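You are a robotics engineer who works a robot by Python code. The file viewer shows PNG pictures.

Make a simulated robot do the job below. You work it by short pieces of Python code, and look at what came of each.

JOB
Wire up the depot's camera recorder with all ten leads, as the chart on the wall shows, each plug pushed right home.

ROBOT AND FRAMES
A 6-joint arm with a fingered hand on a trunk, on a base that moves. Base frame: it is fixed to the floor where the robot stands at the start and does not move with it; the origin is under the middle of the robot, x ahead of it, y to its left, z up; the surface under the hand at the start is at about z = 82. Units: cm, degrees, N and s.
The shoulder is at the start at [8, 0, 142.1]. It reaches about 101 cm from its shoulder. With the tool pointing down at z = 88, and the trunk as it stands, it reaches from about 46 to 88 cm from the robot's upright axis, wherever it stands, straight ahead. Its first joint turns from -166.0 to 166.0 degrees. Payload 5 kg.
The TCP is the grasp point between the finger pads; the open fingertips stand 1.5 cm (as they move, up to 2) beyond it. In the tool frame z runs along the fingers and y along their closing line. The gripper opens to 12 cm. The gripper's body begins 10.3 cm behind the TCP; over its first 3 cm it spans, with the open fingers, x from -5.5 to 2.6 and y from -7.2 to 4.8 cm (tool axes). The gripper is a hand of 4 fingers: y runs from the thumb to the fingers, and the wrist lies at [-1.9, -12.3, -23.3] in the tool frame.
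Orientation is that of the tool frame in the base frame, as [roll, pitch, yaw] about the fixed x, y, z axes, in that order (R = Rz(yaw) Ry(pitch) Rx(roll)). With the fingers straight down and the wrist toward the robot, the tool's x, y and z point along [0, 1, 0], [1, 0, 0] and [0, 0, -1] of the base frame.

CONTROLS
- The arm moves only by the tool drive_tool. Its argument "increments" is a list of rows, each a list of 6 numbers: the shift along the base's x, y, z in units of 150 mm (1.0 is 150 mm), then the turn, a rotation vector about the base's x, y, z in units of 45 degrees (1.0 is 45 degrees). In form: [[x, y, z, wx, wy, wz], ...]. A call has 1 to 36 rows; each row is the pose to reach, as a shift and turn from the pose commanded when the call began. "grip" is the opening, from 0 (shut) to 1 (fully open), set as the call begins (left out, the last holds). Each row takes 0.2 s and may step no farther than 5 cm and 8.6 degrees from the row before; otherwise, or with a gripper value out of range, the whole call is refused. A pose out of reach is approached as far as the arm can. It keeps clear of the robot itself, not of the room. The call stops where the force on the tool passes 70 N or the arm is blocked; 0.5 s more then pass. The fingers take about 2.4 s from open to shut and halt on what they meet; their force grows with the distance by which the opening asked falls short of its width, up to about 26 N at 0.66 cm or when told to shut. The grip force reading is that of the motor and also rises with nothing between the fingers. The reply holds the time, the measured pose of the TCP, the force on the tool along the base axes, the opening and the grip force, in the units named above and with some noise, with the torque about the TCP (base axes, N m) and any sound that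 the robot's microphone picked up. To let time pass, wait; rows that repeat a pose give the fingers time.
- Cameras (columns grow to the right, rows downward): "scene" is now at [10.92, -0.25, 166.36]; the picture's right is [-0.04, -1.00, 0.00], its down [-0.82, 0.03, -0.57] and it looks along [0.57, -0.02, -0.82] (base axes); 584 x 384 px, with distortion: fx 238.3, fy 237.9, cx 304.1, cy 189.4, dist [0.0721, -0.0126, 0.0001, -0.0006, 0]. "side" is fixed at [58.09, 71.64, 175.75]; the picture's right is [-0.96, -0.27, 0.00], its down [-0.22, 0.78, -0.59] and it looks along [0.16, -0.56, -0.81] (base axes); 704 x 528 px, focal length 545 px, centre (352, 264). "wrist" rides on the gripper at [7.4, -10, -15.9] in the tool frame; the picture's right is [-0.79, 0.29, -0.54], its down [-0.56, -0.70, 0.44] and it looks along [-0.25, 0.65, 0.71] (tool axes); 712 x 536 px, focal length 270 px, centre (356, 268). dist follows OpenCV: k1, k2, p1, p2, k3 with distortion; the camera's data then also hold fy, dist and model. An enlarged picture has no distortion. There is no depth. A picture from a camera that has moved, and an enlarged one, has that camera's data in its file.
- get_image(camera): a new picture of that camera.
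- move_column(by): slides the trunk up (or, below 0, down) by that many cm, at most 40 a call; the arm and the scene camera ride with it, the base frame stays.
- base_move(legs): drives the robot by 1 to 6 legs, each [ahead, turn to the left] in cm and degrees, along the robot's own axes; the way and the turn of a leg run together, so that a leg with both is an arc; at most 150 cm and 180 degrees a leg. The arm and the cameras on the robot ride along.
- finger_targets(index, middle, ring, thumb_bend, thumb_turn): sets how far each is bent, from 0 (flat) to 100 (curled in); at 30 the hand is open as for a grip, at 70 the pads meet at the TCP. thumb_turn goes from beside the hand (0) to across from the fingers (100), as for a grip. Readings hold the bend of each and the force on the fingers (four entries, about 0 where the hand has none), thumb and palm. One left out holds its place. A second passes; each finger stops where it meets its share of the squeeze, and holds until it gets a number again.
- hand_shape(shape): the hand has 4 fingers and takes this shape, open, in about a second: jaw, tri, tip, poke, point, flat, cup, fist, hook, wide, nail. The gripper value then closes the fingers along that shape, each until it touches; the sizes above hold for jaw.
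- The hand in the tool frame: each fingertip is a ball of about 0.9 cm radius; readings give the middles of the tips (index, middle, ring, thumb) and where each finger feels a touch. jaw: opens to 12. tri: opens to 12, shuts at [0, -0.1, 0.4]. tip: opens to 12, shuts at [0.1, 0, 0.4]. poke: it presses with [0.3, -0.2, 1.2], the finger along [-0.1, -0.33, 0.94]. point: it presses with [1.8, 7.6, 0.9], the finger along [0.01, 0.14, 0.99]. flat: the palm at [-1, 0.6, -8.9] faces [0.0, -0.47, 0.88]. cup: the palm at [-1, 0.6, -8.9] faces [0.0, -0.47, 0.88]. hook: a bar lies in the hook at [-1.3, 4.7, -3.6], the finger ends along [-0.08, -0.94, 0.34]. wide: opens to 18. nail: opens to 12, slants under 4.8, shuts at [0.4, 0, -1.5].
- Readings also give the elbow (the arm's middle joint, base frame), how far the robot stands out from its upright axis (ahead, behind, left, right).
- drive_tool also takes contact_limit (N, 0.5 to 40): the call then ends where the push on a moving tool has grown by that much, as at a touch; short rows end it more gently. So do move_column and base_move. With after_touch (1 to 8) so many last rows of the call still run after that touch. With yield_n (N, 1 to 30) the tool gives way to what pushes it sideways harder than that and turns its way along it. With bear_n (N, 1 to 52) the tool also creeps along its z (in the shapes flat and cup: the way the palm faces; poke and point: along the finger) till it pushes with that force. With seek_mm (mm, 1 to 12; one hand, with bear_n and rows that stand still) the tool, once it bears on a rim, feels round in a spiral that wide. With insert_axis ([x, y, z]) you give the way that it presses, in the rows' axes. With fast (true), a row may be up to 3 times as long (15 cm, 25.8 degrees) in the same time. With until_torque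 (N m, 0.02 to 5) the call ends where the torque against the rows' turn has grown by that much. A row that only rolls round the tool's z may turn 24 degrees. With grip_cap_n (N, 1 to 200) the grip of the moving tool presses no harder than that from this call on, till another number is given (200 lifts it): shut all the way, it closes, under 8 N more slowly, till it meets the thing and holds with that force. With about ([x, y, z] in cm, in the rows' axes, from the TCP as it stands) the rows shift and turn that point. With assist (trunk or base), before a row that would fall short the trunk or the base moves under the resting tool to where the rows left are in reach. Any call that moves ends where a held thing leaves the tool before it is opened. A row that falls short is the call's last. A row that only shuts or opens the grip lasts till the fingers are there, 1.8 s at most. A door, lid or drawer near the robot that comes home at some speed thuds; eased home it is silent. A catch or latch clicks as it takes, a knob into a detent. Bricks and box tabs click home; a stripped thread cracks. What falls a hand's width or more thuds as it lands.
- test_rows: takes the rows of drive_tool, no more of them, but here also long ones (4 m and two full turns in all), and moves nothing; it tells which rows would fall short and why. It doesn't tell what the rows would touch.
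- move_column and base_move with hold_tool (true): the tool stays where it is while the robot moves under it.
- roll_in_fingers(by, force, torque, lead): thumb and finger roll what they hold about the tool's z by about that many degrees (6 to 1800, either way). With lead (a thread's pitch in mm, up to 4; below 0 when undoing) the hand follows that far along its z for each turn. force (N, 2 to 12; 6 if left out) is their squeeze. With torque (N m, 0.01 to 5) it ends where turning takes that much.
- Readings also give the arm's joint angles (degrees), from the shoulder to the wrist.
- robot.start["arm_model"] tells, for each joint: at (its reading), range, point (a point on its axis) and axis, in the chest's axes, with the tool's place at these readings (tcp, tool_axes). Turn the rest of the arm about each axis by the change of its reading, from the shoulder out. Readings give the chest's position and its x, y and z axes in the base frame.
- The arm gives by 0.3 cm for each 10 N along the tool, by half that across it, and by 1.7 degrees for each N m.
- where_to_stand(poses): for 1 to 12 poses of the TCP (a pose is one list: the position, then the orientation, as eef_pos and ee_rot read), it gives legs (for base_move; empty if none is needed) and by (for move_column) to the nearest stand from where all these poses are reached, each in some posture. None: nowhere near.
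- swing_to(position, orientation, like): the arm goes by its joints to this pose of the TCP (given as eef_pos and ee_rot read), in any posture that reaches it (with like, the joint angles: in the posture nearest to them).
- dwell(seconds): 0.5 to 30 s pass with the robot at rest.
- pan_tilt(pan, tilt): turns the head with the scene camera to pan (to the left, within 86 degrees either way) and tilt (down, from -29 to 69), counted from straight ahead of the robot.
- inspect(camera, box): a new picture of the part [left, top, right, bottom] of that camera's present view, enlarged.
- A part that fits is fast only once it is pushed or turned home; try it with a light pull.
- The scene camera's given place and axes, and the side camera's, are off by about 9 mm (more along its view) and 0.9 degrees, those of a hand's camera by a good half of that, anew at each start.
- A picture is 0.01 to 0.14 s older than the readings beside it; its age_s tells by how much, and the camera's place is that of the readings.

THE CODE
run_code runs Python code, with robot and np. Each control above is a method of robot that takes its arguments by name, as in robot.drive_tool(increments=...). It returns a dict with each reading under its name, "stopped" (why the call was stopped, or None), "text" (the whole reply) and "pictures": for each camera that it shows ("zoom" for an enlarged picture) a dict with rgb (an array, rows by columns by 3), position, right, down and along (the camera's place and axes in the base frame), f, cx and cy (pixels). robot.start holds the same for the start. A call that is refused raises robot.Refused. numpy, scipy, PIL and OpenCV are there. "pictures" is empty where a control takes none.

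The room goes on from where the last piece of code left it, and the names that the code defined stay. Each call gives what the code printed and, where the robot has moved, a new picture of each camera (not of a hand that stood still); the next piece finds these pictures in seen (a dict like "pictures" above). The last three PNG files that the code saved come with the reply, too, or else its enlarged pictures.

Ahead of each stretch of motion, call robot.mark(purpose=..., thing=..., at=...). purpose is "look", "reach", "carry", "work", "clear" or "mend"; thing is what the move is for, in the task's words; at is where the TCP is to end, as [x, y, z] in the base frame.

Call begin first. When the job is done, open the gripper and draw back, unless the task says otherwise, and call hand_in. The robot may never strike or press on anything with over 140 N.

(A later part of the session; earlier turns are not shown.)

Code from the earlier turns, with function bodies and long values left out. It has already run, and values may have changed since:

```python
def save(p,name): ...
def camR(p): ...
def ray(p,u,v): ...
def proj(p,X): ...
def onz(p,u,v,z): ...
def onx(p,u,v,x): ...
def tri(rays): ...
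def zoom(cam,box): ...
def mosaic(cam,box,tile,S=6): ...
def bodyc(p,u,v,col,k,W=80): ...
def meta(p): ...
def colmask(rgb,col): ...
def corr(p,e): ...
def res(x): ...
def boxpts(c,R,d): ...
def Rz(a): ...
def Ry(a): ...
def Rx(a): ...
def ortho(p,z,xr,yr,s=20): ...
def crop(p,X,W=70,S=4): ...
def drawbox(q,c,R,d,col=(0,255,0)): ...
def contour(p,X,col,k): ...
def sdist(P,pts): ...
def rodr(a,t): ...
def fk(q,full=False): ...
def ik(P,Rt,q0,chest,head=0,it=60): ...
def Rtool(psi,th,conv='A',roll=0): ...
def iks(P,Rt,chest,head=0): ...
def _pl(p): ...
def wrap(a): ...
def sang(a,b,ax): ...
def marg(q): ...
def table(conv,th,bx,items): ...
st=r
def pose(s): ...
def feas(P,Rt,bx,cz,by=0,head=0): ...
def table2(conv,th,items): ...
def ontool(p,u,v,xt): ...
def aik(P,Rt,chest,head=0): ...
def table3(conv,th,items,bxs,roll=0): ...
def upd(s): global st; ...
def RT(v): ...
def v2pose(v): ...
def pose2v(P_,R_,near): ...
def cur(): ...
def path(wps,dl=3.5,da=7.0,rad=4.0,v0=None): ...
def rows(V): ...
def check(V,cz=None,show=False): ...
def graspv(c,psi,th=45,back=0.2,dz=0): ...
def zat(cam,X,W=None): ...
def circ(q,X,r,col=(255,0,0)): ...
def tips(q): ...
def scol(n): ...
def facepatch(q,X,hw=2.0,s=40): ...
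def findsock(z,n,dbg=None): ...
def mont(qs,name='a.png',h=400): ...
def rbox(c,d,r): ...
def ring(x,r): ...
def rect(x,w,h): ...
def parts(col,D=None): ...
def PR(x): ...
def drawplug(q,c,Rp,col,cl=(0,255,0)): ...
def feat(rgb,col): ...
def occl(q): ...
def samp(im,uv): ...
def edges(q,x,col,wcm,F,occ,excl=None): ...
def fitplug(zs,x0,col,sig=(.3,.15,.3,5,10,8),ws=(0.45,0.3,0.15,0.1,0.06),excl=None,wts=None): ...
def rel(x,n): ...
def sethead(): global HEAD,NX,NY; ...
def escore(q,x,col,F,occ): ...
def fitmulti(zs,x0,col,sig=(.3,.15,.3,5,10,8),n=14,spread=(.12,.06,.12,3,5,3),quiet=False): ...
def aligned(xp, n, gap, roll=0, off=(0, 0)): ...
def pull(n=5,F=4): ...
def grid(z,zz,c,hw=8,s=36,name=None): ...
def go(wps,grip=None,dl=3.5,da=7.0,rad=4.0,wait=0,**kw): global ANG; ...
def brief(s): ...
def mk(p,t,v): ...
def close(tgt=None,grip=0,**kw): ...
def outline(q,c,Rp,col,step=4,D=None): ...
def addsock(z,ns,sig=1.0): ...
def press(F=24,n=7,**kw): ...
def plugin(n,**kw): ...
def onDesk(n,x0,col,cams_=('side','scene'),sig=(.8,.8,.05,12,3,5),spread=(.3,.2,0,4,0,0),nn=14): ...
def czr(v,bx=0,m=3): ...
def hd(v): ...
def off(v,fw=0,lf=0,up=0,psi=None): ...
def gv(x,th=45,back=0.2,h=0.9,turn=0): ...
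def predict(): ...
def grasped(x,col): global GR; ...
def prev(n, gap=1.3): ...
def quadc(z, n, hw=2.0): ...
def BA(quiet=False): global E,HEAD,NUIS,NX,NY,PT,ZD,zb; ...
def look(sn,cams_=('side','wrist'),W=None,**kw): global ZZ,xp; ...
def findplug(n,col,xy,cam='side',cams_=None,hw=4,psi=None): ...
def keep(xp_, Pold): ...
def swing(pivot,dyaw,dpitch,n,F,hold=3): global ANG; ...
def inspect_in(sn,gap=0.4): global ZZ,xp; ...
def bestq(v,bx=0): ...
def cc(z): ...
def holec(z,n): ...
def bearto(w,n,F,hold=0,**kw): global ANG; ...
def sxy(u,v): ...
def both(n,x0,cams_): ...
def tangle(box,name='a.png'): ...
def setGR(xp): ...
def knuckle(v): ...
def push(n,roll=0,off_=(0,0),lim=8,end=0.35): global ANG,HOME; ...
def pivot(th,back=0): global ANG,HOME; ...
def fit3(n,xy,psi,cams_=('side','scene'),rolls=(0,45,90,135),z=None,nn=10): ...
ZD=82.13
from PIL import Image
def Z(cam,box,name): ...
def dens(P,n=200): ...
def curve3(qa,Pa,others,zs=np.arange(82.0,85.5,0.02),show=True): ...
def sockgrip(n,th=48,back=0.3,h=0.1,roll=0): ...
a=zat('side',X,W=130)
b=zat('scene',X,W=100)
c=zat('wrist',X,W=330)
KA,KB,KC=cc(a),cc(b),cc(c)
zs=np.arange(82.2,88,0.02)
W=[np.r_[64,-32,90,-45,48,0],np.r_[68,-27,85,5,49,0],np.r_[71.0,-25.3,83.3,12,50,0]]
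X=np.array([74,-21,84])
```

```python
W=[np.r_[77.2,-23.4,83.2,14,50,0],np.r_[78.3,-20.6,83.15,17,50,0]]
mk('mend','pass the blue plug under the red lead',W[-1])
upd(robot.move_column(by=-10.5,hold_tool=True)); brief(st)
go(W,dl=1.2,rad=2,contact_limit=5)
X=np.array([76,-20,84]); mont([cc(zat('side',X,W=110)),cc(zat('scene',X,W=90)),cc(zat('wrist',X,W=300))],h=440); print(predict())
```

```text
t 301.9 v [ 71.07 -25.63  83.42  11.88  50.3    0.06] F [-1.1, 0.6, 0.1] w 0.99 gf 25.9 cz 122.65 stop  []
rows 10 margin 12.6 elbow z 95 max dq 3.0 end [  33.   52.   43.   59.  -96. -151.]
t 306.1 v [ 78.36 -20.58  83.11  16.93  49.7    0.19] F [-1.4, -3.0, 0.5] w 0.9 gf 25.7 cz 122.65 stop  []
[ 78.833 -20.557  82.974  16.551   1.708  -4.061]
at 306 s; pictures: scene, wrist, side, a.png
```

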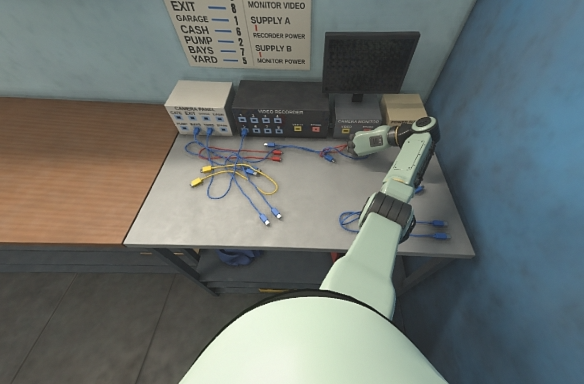

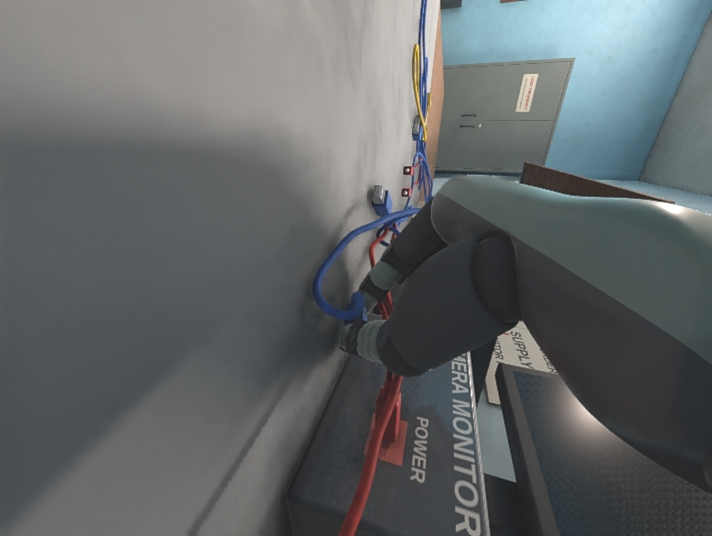

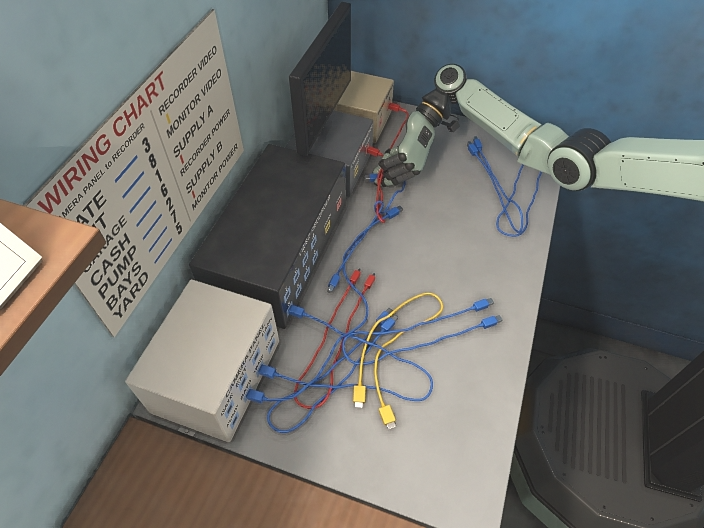

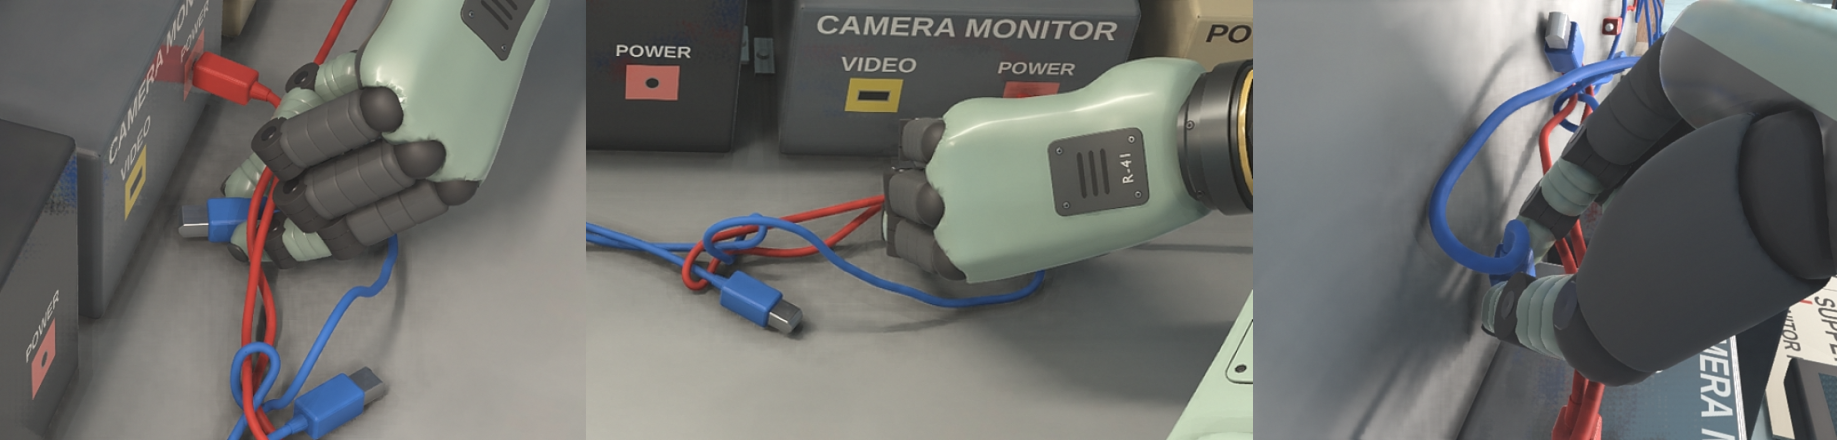

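```python
v=cur(); w1=off(v,-5.5,0,0.3); w2=off(v,-7.5,1.0,5)+[0,0,0,0,-12,0]
mk('mend','let go of the blue plug to take it on the far side',w2)
go([w1,w2],grip=0.18,wait=3,dl=2.0,rad=1.5)
X=np.array([76,-19,84]); a=zat('side',X,W=110); b=zat('scene',X,W=90); c=zat('wrist',X,W=260); KA,KB,KC=cc(a),cc(b),cc(c); mont([KA,KB,KC],h=440)
```

```text
rows 11 margin 1.5 elbow z 97 max dq 5.0 end [  34.   48.   65.   56. -113. -131.]
t 309.6 v [ 70.99 -21.69  88.23  16.86  37.9    0.08] F [-0.1, -0.2, -0.1] w 1.39 gf 0.1 cz 122.65 stop  []
at 310 s; pictures: scene, wrist, side, a.png
```

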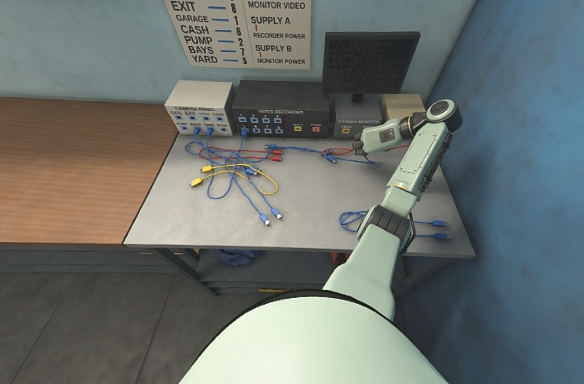

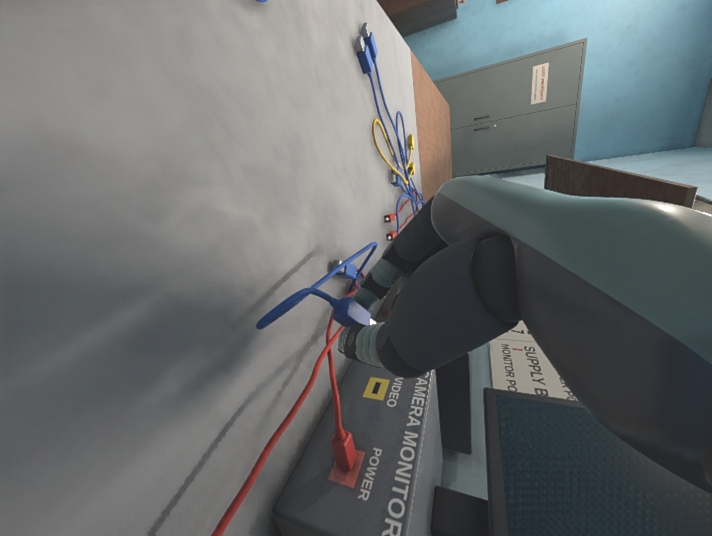

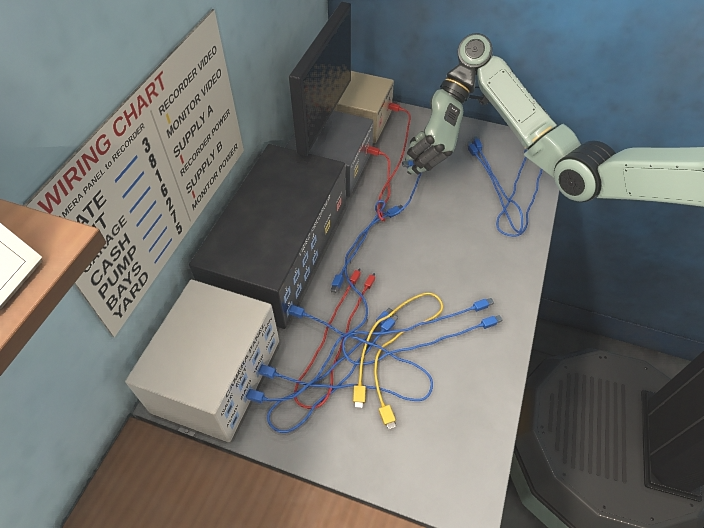

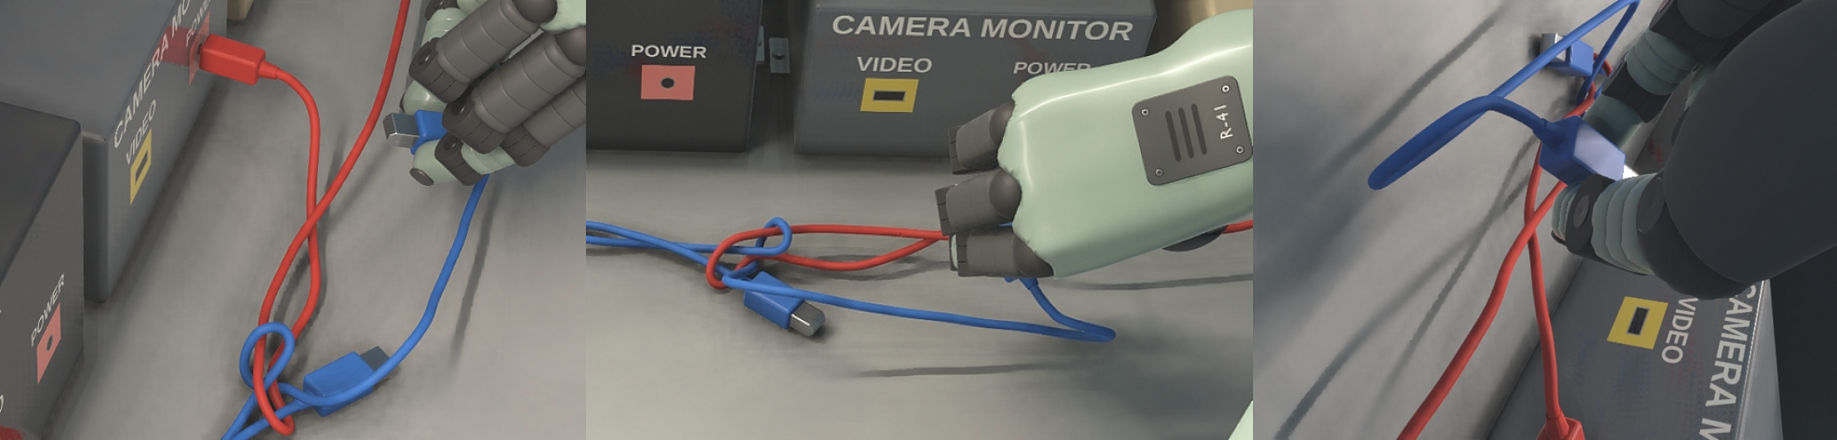

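```python
print(st['fingertips'],st['bend'])
robot.mark(purpose='mend',thing='grip the blue plug again',at=st['eef_pos'])
close()
x0=predict(); ZZ=[zat('side',x0[:3]),zat('wrist',x0[:3],W=130)]
best=None
for pit in (10,35):
    xx,out=fitmulti(ZZ,x0+[0,0,0,0,pit,0],'b',sig=(.6,.15,.5,6,20,10),n=12,spread=(.3,.06,.2,3,8,3))
X=np.array([76,-21,84]); KA,KB,KC=[cc(zat(c,X,W=w)) for c,w in (('side',130),('scene',100),('wrist',330))]
mont(out,name='/tmp/z1.png',h=360)
for z,n in zip((KA,KC),'23'): Image.fromarray(np.asarray(z['rgb']).astype(np.uint8)).save(f'/tmp/z{n}.png')
```

```text
[[0.06, 1.7, 0.48], [-1.17, -0.45, -5.88], [-3.32, -0.77, -6.76], [-0.07, -1.71, 0.39]] [63.0, 94.0, 96.0, 66.0, 100.0]
t 310.5 v [ 70.99 -21.72  88.24  16.9   38.    -0.  ] F [-0.3, 0.2, -0.1] w 1.17 gf 26.3 cz 122.65 stop  ['mean force: [0.22, 0.12, -0.48]']
[24.3, 0.2, 0.1, 0.1, 24.5, 0.0] [0.16, 1.5, 0.47] [-0.09, -1.4, 0.28]
plug [ 70.41 -21.71  88.16  24.77  19.02  -5.51] sd [0.02 0.03 0.02 0.58 0.85 1.56] [33, 71] scores [103, 39, 36, 36, 36]
plug [ 70.6  -21.46  88.08  12.55  35.59  -3.13] sd [0.02 0.02 0.02 0.77 0.77 2.6 ] [34, 83] scores [94, 78, 66, 41, 34]
at 311 s; pictures: scene, wrist, side, z1.png, z2.png, z3.png
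```

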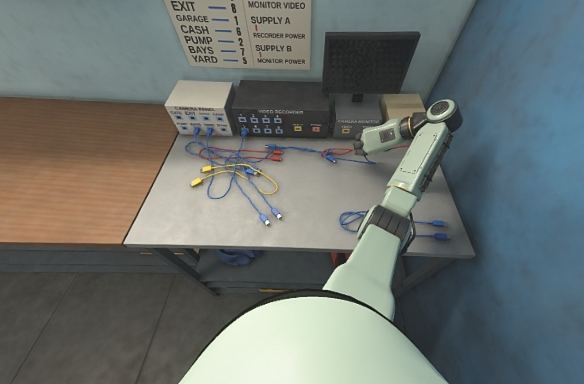

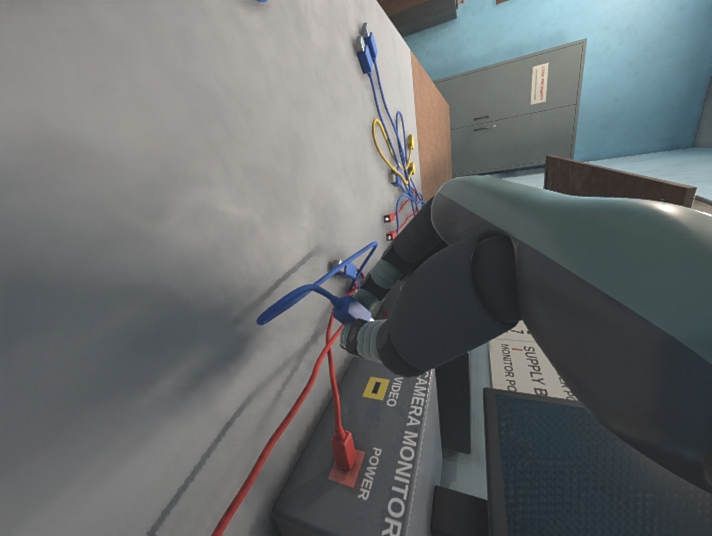

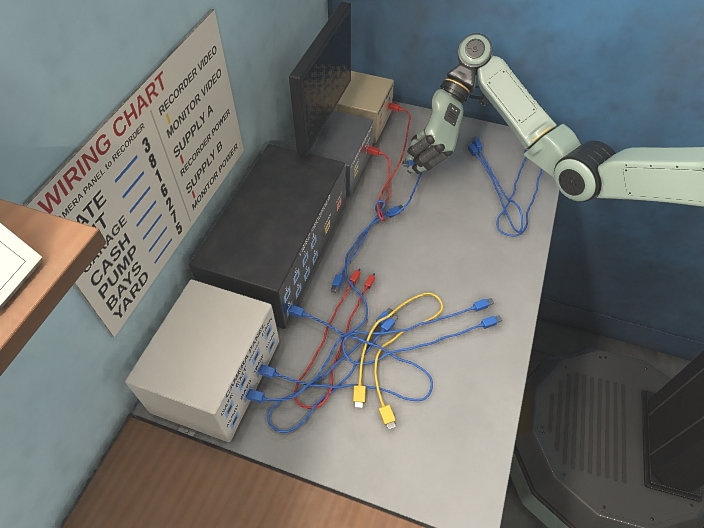

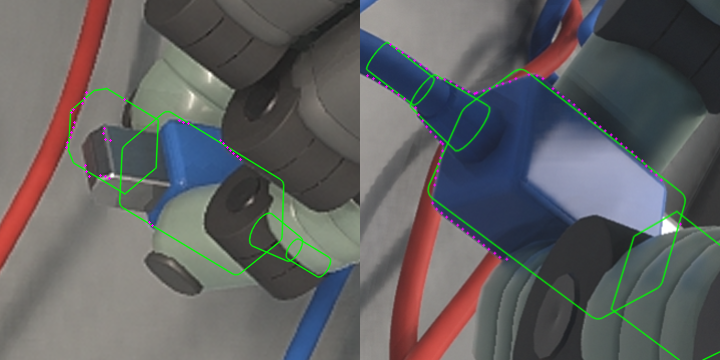

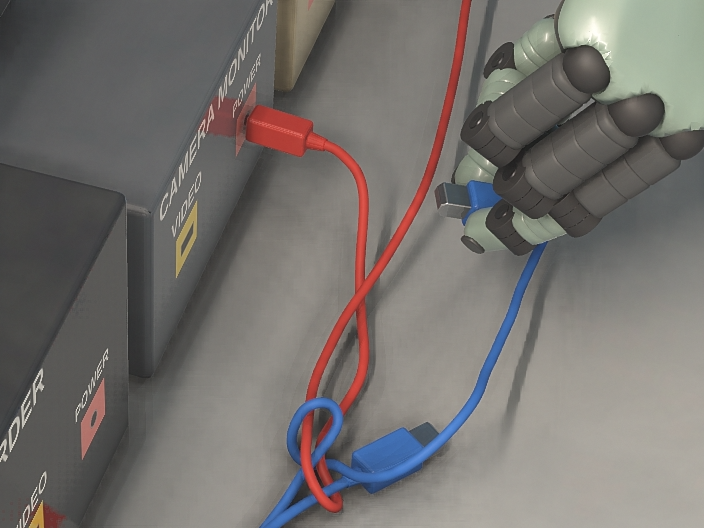

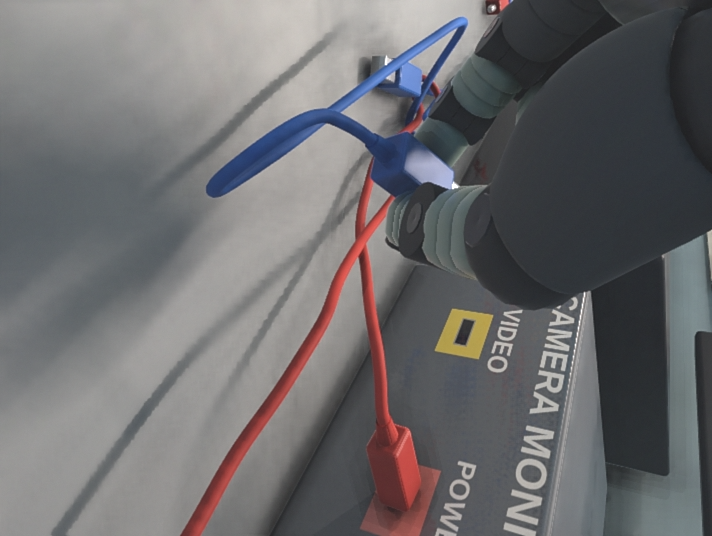

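```python
print('U'); U3=curve3(KA,[(465,0),(455,80),(435,160),(410,220),(375,275),(340,325),(318,380)],[(KC,[(190,535),(225,470),(280,385),(320,325),(345,265),(375,222),(392,197),(425,110)])],zs=zs)
print('L'); L3=curve3(KA,[(325,143),(350,160),(363,195),(361,250),(362,300),(363,360),(345,410)],[(KC,[(385,425),(380,370),(370,300),(362,245),(365,200),(372,160),(410,120)])],zs=zs)
```

```text
U
(465, 0) [ 74.33 -34.7   87.98] h 5.85 err 9.07
(455, 80) [ 73.97 -31.81  85.8 ] h 3.67 err 0.62
(435, 160) [ 73.71 -26.59  85.64] h 3.51 err 0.01
(410, 220) [ 74.03 -23.23  85.02] h 2.89 err 0.00
(375, 275) [ 74.82 -20.12  84.42] h 2.29 err 0.01
(340, 325) [ 75.66 -17.24  83.94] h 1.81 err 0.01
(318, 380) [ 75.83 -14.09  83.68] h 1.55 err 0.01
L
(325, 143) [ 78.44 -25.24  86.64] h 4.51 err 0.02
(350, 160) [ 77.15 -24.61  86.52] h 4.39 err 0.02
(363, 195) [ 76.2  -23.28  85.9 ] h 3.77 err 0.02
(361, 250) [ 75.73 -21.24  84.62] h 2.49 err 0.00
(362, 300) [ 75.14 -19.2   83.7 ] h 1.57 err 0.00
(363, 360) [ 74.39 -16.46  82.92] h 0.79 err 0.00
(345, 410) [ 74.55 -13.95  82.34] h 0.21 err 0.01
at 311 s; pictures: none, as the robot has not moved
```

```python
W=[np.r_[69.8,-25.8,83.6,12,48,0],np.r_[73,-25.0,83.15,12,50,0],np.r_[77.4,-23.4,83.15,14,50,0],np.r_[79.0,-20.8,83.1,17,50,0]]
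mk('mend','pass the blue plug under the red lead',W[-1])
go(W[:1],dl=2.6)
go(W[1:],dl=1.2,rad=2,contact_limit=6)
upd(robot.drive_tool(increments=[[0]*6]*4,grip=0.25)); brief(st); print(st['fingertips'])
X=np.array([76,-20,84]); mont([cc(zat('side',X,W=110)),cc(zat('wrist',X,W=200))],h=440)
```

```text
rows 5 margin 2.7 elbow z 95 max dq 3.0 end [  40.   42.   65.   60. -105. -141.]
t 312.0 v [ 69.85 -25.81  83.58  12.17  47.7    0.07] F [0.8, 0.9, 2.2] w 1.16 gf 26.2 cz 122.66 stop  []
rows 12 margin 10.3 elbow z 95 max dq 3.0 end [  33.   54.   39.   59.  -95. -153.]
t 317.0 v [ 78.78 -20.78  83.03  16.75  50.     0.13] F [-1.1, -3.1, 1.1] w 1.17 gf 25.9 cz 122.65 stop  []
t 319.8 v [ 78.81 -20.86  83.05  16.93  50.     0.19] F [-0.4, 0.0, -0.3] w 2.08 gf 3.6 cz 122.65 stop  ['mean force: [-0.48, -0.42, -0.05]']
[[0.29, 0.87, 0.11], [-1.14, -0.54, -6.42], [-3.31, -0.8, -7.17], [0.09, -0.94, 0.03]]
at 320 s; pictures: scene, wrist, side, a.png
```

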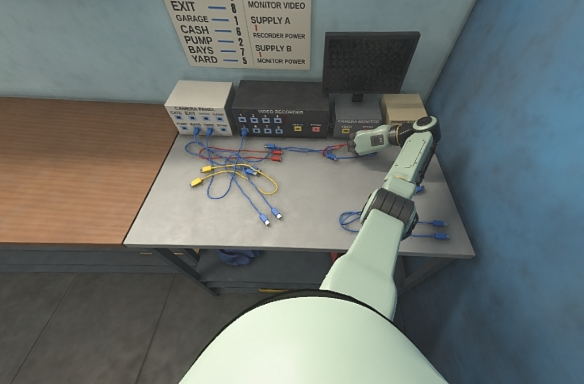

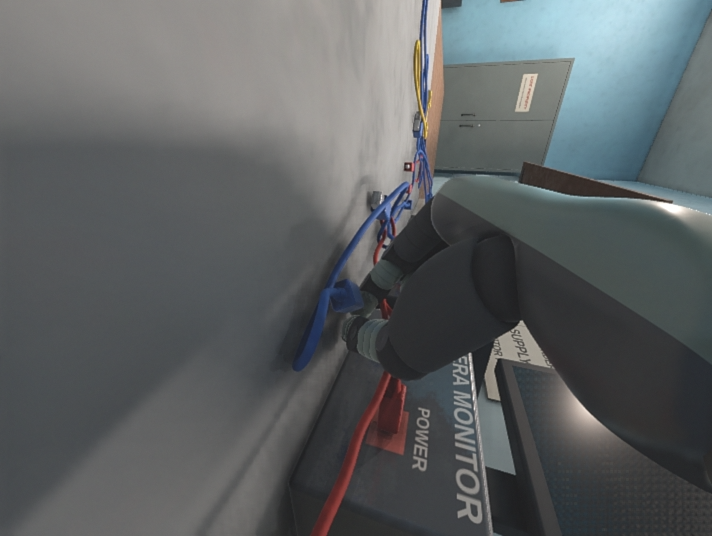

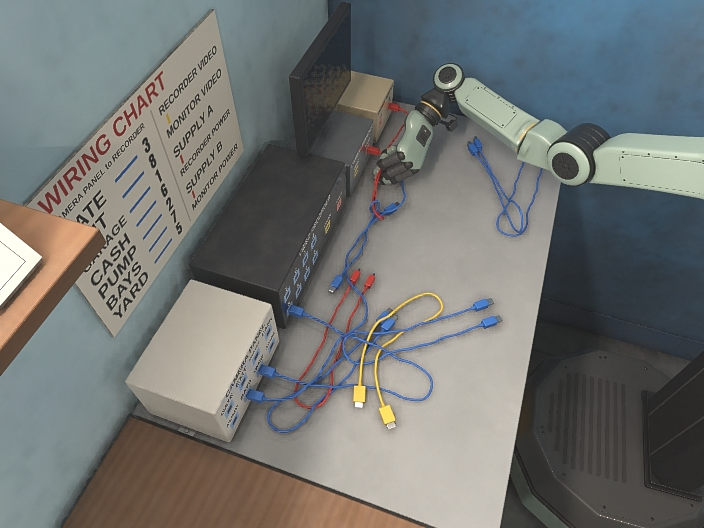

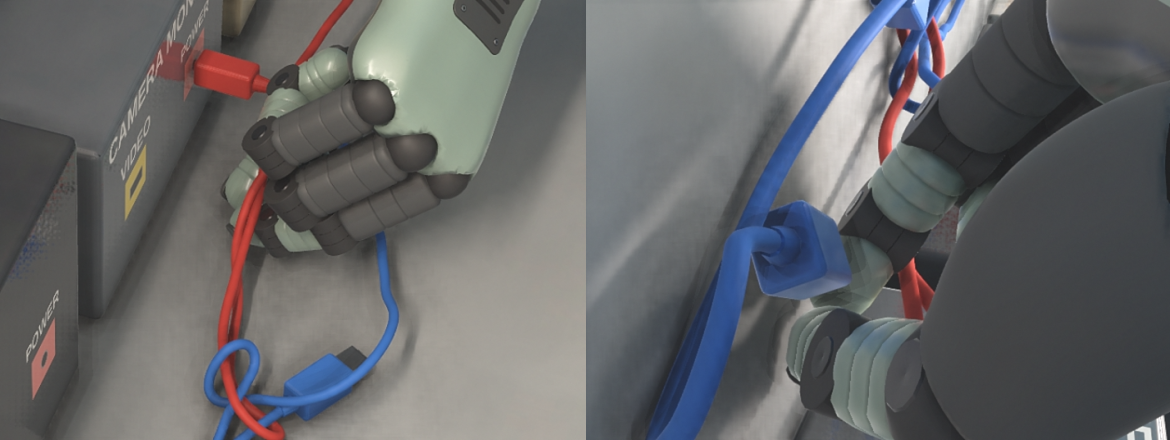

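```python
v=cur(); w1=off(v,-3.5,-0.5,2.2); w2=off(v,-6,0.5,7)
robot.mark(purpose='mend',thing='draw the fingers out from under the red strands',at=[float(a) for a in v2pose(w2)[0]])
go([w1,w2],grip=0.22,dl=2.0,rad=1.5); print(st['fingertips'])
X=np.array([73,-19,84]); a=zat('side',X,W=130); b=zat('scene',X,W=100); c=zat('wrist',X,W=330); KA,KB,KC=cc(a),cc(b),cc(c)
for z,n in zip((KA,KB,KC),'123'): Image.fromarray(np.asarray(z['rgb']).astype(np.uint8)).save(f'/tmp/z{n}.png')
```

```text
rows 7 margin 7.3 elbow z 97 max dq 5.0 end [  36.   47.   66.   63. -108. -137.]
t 321.7 v [ 72.98 -22.01  90.04  16.93  50.     0.19] F [-0.4, -1.3, -1.1] w 2.89 gf 0.0 cz 122.65 stop  []
[[0.09, 2.2, 0.46], [-1.08, -0.33, -5.47], [-3.28, -0.83, -6.45], [0.02, -2.4, 0.32]]
at 322 s; pictures: scene, wrist, side, z1.png, z2.png, z3.png
```

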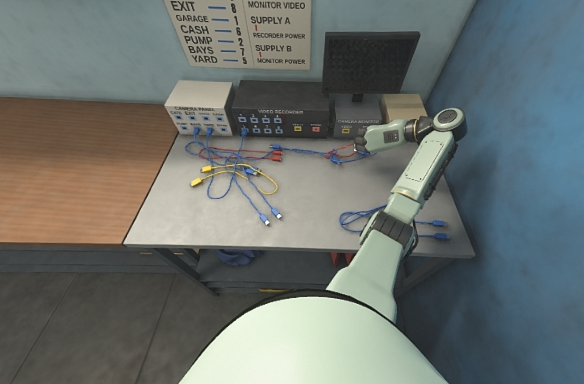

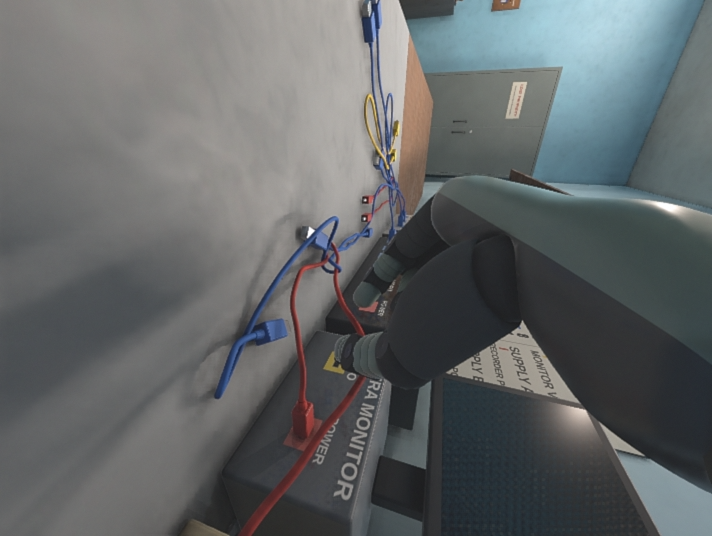

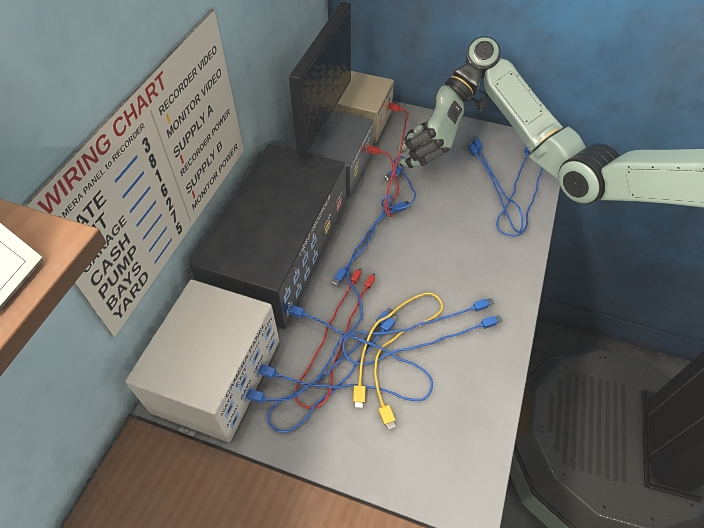

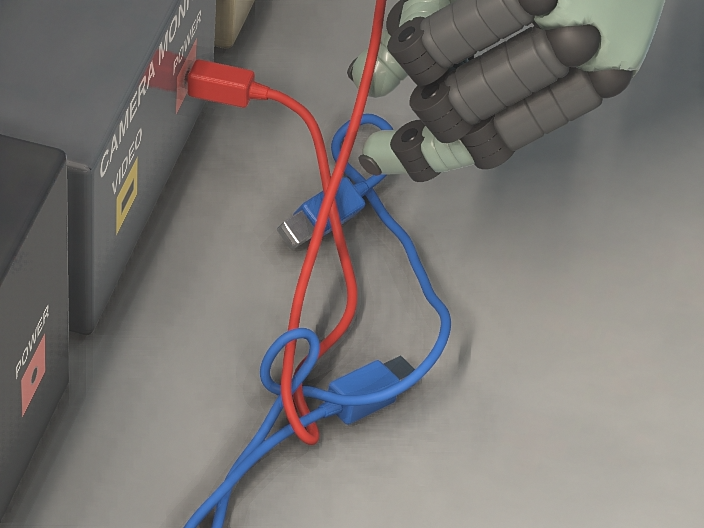

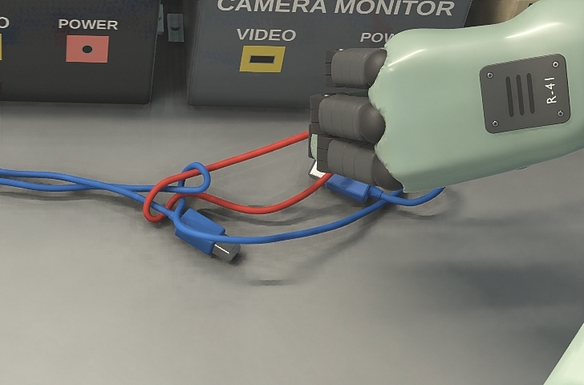

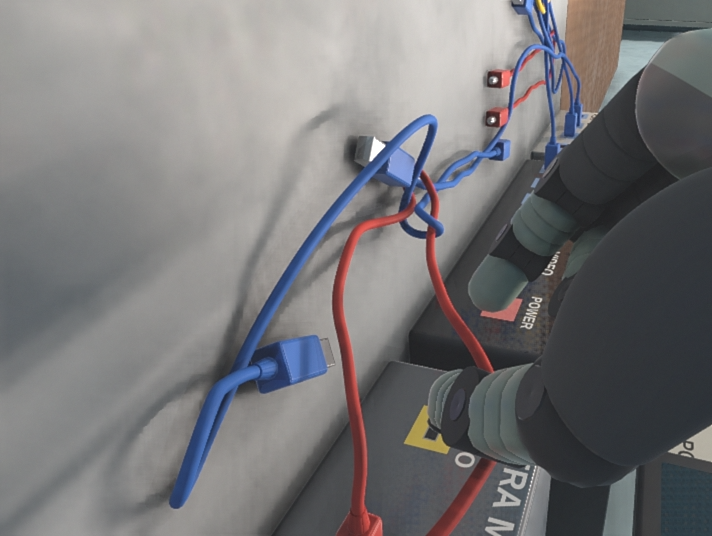

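```python
p=onz(KA,333,208,ZD+0.8); print(p)
x,out=fit3('P1',p[:2],60,cams_=('side','wrist'),rolls=(0,45,90,135)); mont(out,h=400)
print('L'); L3=curve3(KA,[(270,95),(305,115),(322,155),(333,215),(345,260),(350,305),(330,345)],[(KC,[(360,515),(360,440),(350,370),(339,300),(345,255),(362,228),(395,218),(412,205)])],zs=zs)
```

```text
[ 74.68  -23.262  82.93 ]
P1 0 [ 74.82 -22.95  83.15  59.26   3.45 -25.03] 173.0
P1 45 [ 74.78 -23.07  83.13  58.42   3.59  44.02] 138.0
P1 90 [ 74.45 -23.45  83.22  62.29   5.38  77.75] 122.0
P1 135 [ 74.47 -23.35  83.36  56.06  -1.94 150.73] 172.0
L
(270, 95) [ 78.28 -25.41  86.8 ] h 4.67 err 0.02
(305, 115) [ 76.53 -24.74  86.66] h 4.53 err 0.01
(322, 155) [ 75.38 -23.35  85.84] h 3.71 err 0.01
(333, 215) [ 74.32 -21.34  84.4 ] h 2.27 err 0.01
(345, 260) [ 73.34 -19.68  83.52] h 1.39 err 0.01
(350, 305) [ 72.59 -17.53  83.08] h 0.95 err 0.01
(330, 345) [ 72.7  -13.88  84.28] h 2.15 err 0.01
at 322 s; pictures: a.png
```

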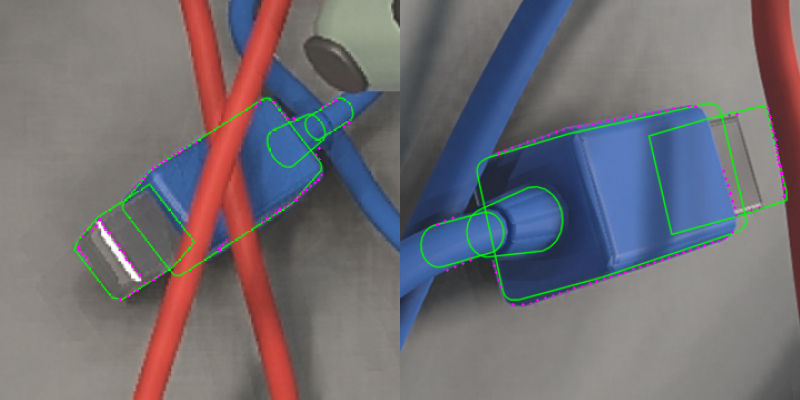

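```python
v=cur(); H=np.r_[77.6,-19.6,89.5,-130,-5,0]
for w in (H,np.r_[77.6,-19.6,83.2,-130,-5,0],np.r_[75.3,-22.1,83.1,-124,-5,0],np.r_[75.3,-22.1,83.1,-124,-30,0],np.r_[77,-32,83.1,-180,-40,0],np.r_[70,-33,83.1,-180,-40,0],np.r_[77,-32,83.1,-150,-40,0],np.r_[74,-15,110,-130,-5,0]): print(w,czr(w))
W=[off(v,-4.5,0,0),np.r_[69,-20,93,-45,25,0],np.r_[74,-19,93,-115,0,0],H]
V=path(W); print(check(V))
```

```text
[  77.6  -19.6   89.5 -130.    -5.     0. ] (119, 156)
[  77.6  -19.6   83.2 -130.    -5.     0. ] (123, 152)
[  75.3  -22.1   83.1 -124.    -5.     0. ] (125, 154)
[  75.3  -22.1   83.1 -124.   -30.     0. ] (127, 152)
[  77.   -32.    83.1 -180.   -40.     0. ] (128, 150)
[  70.   -33.    83.1 -180.   -40.     0. ] (131, 156)
[  77.   -32.    83.1 -150.   -40.     0. ] (127, 149)
[  74  -15  110 -130   -5    0] (131, 156)
rows 26 margin 5.2 elbow z 92 max dq 8.0 end [ 14.  42.  86. -12. -92.  23.]
True
at 322 s; pictures: none, as the robot has not moved
```

```python
mk('mend','take the blue plug from the far side of the red strands',H)
go([off(cur(),-4.5,0,-0.5)],dl=2.5)
upd(robot.move_column(by=10)); brief(st)
go([np.r_[72,-19,96,-90,5,0],H],grip=0.22)
X=np.array([75,-21,84]); a=zat('side',X,W=110); b=zat('scene',X,W=90); c=zat('wrist',X,W=260); KA,KB,KC=cc(a),cc(b),cc(c)
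for z,n in zip((KA,KB,KC),'123'): Image.fromarray(np.asarray(z['rgb']).astype(np.uint8)).save(f'/tmp/z{n}.png')
```

```text
rows 4 margin 3.3 elbow z 95 max dq 3.0 end [  40.   42.   73.   65. -112. -135.]
t 323.0 v [ 68.53 -23.4   89.51  16.85  50.2    0.13] F [-0.8, -0.4, 0.0] w 2.59 gf 0.1 cz 122.66 stop  []
t 324.9 v [ 68.71 -23.36  99.52  16.85  50.2    0.13] F [0.1, 0.1, -0.1] w 2.79 gf 0.1 cz 132.65 stop  []
rows 25 margin 4.4 elbow z 101 max dq 8.0 end [ 14.  36.  79. -12. -80.  26.]
t 330.3 v [  77.45  -19.58   89.51 -129.8    -5.2    -0.  ] F [0.9, 0.0, 0.4] w 2.79 gf 0.0 cz 132.66 stop  []
at 330 s; pictures: scene, wrist, side, z1.png, z2.png, z3.png
```

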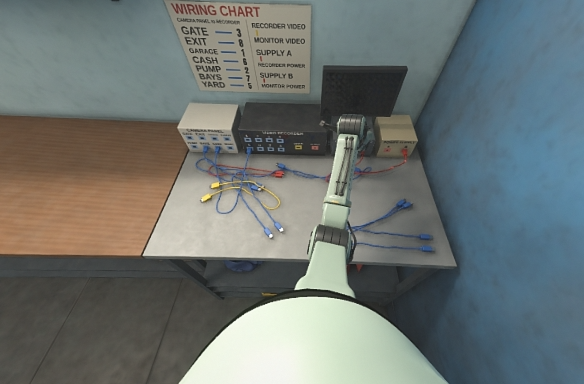

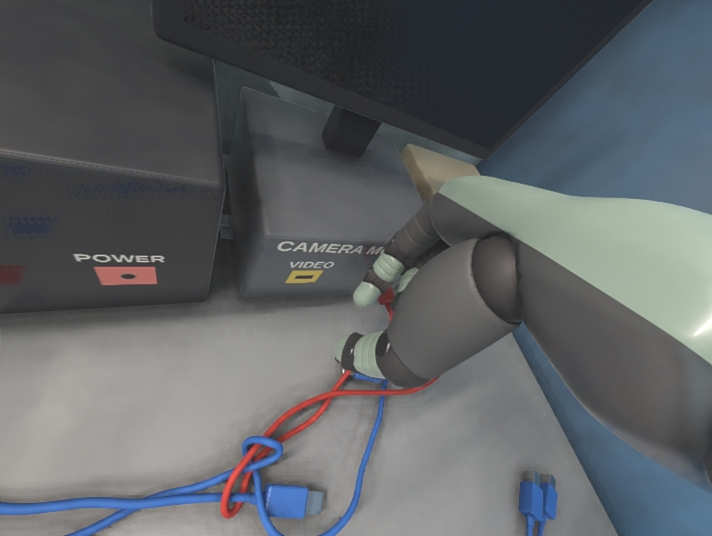

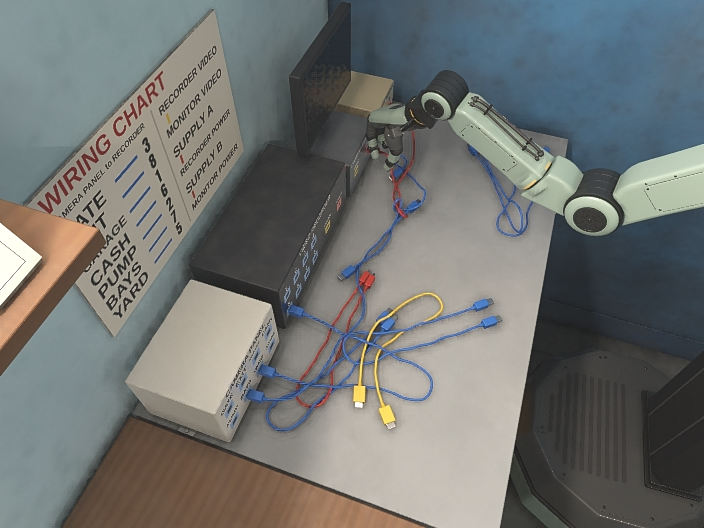

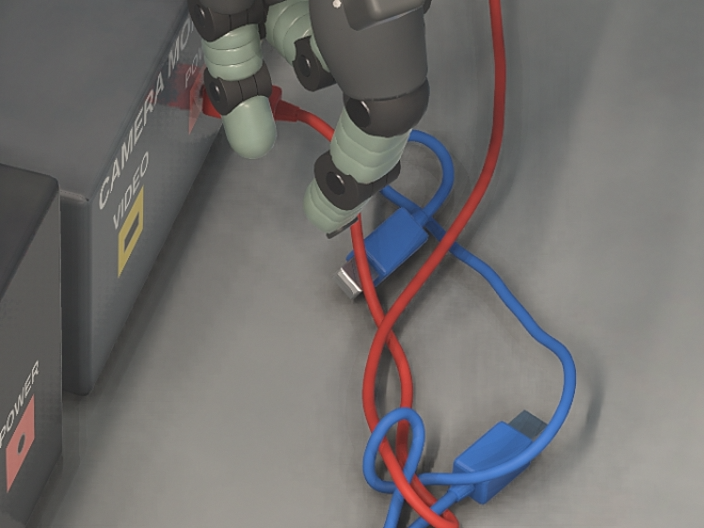

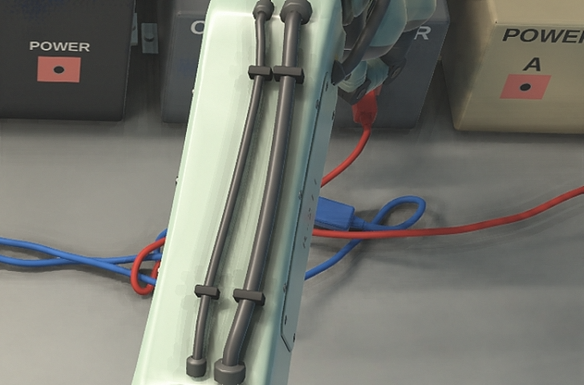

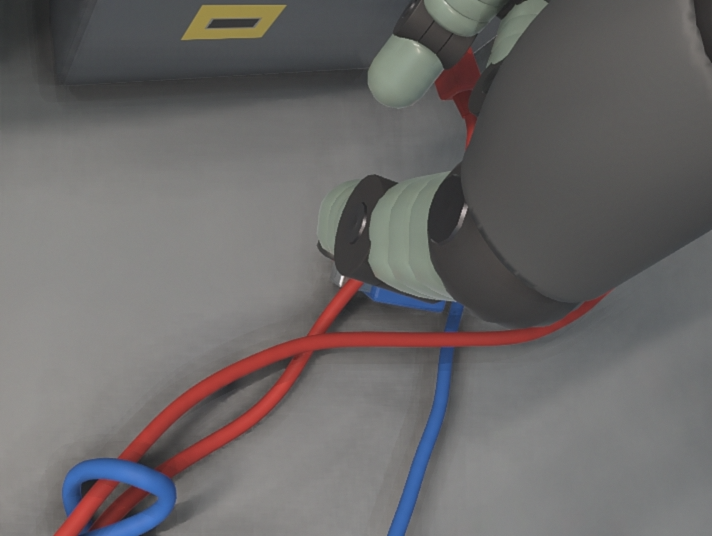

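```python
p=onz(KA,392,243,ZD+0.8); print(p)
x,out=fit3('P1',p[:2],65,cams_=('side',),rolls=(0,-25,25,90)); mont(out,h=400)
print('L'); L3=curve3(KA,[(356,220),(361,265),(375,310),(400,360),(406,410)],[(KC,[(400,240),(355,288),(320,330),(285,385),(240,425),(180,465),(130,500)])],zs=zs)
print('U'); U3=curve3(KA,[(492,150),(470,205),(435,255),(400,305),(375,350),(371,410)],[(KC,[(605,297),(540,333),(440,340),(330,341),(260,360),(190,398),(130,460)])],zs=zs)
```

```text
[ 74.076 -23.593  82.93 ]
P1 0 [ 74.02 -23.77  82.94  60.76  -9.69 -24.74] 106.0
P1 -25 [ 74.04 -23.65  83.    62.37  -7.95 -34.45] 108.0
P1 25 [ 73.93 -23.91  82.99  64.43  -3.96  43.71] 89.0
P1 90 [ 74.01 -23.87  82.88  65.42   0.38  77.5 ] 91.0
L
(356, 220) [ 75.21 -21.89  85.38] h 3.25 err 0.00
(361, 265) [ 75.05 -22.85  82.22] h 0.09 err 0.05
(375, 310) [ 74.01 -20.69  82.22] h 0.09 err 0.00
(400, 360) [ 72.06 -15.4   85.38] h 3.25 err 0.00
(406, 410) [ 71.76 -16.07  82.2 ] h 0.07 err 0.04
U
(492, 150) [ 71.18 -26.92  85.38] h 3.25 err 0.01
(470, 205) [ 71.51 -25.08  84.18] h 2.05 err 0.01
(435, 255) [ 72.3  -22.89  83.44] h 1.31 err 0.01
(400, 305) [ 73.09 -20.69  82.74] h 0.61 err 0.01
(375, 350) [ 73.41 -17.93  83.  ] h 0.87 err 0.01
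(371, 410) [ 72.68 -13.86  84.2 ] h 2.07 err 0.00
at 330 s; pictures: a.png
```

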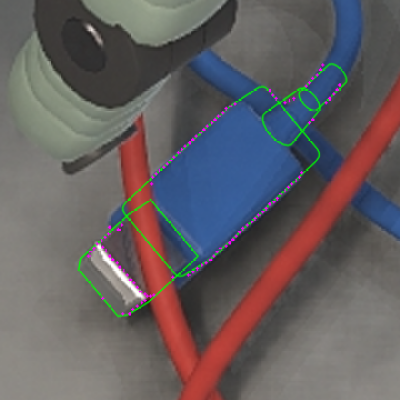

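```python
g=np.r_[74.45,-22.9,83.12,-120,10,0]
s0=np.r_[77.3,-19.4,83.3,-126,5,0]
mk('mend','take the blue plug from the far side of the red strands',g)
go([s0,np.r_[75.9,-20.4,83.12,-121,8,0],g],dl=1.5,rad=1,contact_limit=6)
print(st['fingertips'])
X=np.array([74.5,-22,83.5]); mont([cc(zat('side',X,W=90)),cc(zat('wrist',X,W=170))],h=500)
```

```text
rows 9 margin 35.8 elbow z 100 max dq 5.0 end [ 15.  33.  75. -18. -73.  12.]
t 334.9 v [  74.58  -22.78   83.13 -120.     10.1     0.  ] F [0.5, 2.4, 2.2] w 2.56 gf 0.1 cz 132.52 stop  []
[[0.09, 2.2, 0.46], [-1.25, -0.35, -5.52], [-3.28, -0.83, -6.45], [-0.02, -2.46, 0.25]]
at 335 s; pictures: scene, wrist, side, a.png
```

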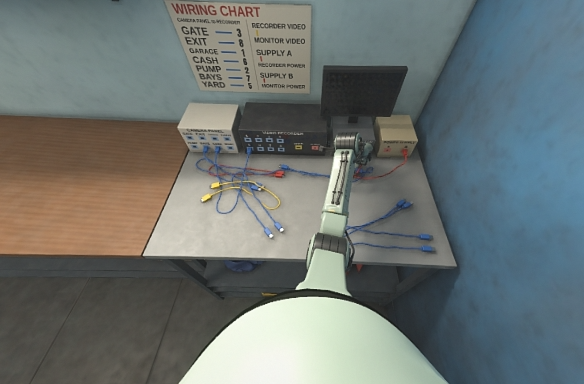

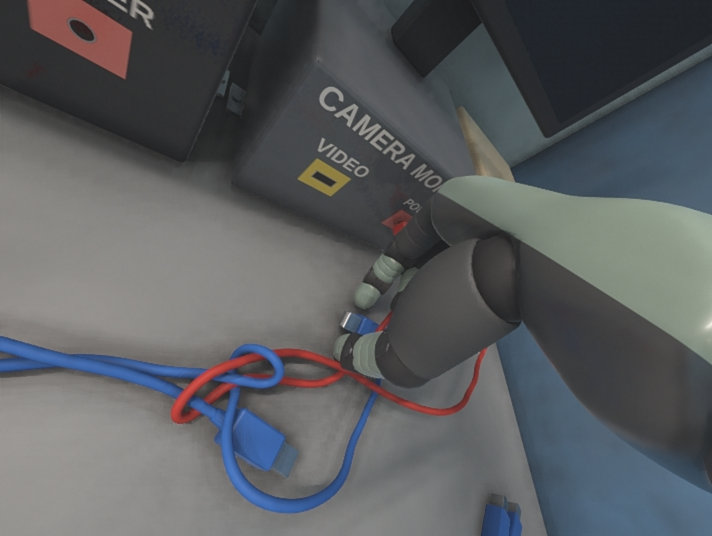

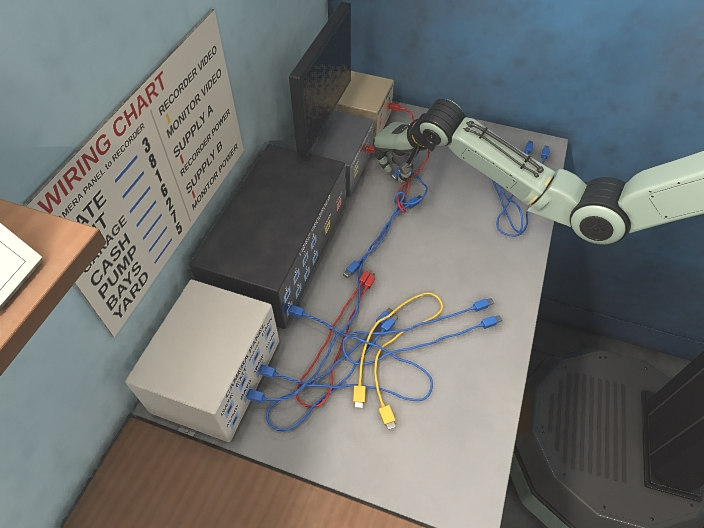

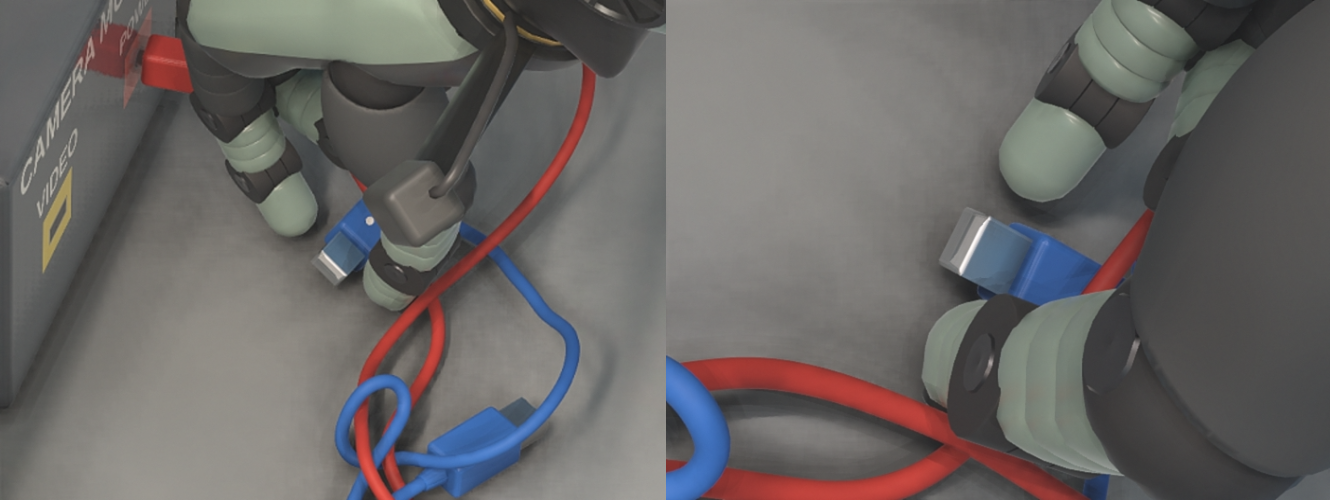

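```python
g=off(cur(),0.55,0,0)
close(g)
if st['grip_force']<20: upd(robot.drive_tool(increments=[[0]*6]*2,grip=0)); brief(st)
v=cur(); w1=np.r_[77.0,-18.8,83.6,-122,8,0]; w2=np.r_[78,-15,88,-122,0,0]
mk('mend','pull the blue plug through under the red strands',w2)
go([w1,w2],dl=2,rad=2)
X=np.array([75,-17,84]); mont([cc(zat('side',X,W=120)),cc(zat('wrist',X,W=330))],h=520)
```

```text
t 335.8 v [  74.3   -23.26   83.35 -120.1    10.      0.  ] F [2.1, 1.0, 2.0] w 0.82 gf 23.7 cz 132.52 stop  []
[4.3, 0.0, 0.1, 0.0, 2.3, 0.1] [0.23, 1.49, 0.54] [0.14, -2.02, 0.45]
rows 8 margin 35.9 elbow z 100 max dq 2.0 end [ 10.  35.  78. -13. -79.  21.]
t 337.9 v [  77.85  -15.     87.74 -122.      0.1    -0.  ] F [0.4, -0.6, -0.3] w 0.53 gf 11.8 cz 132.52 stop  []
at 338 s; pictures: scene, wrist, side, a.png
```

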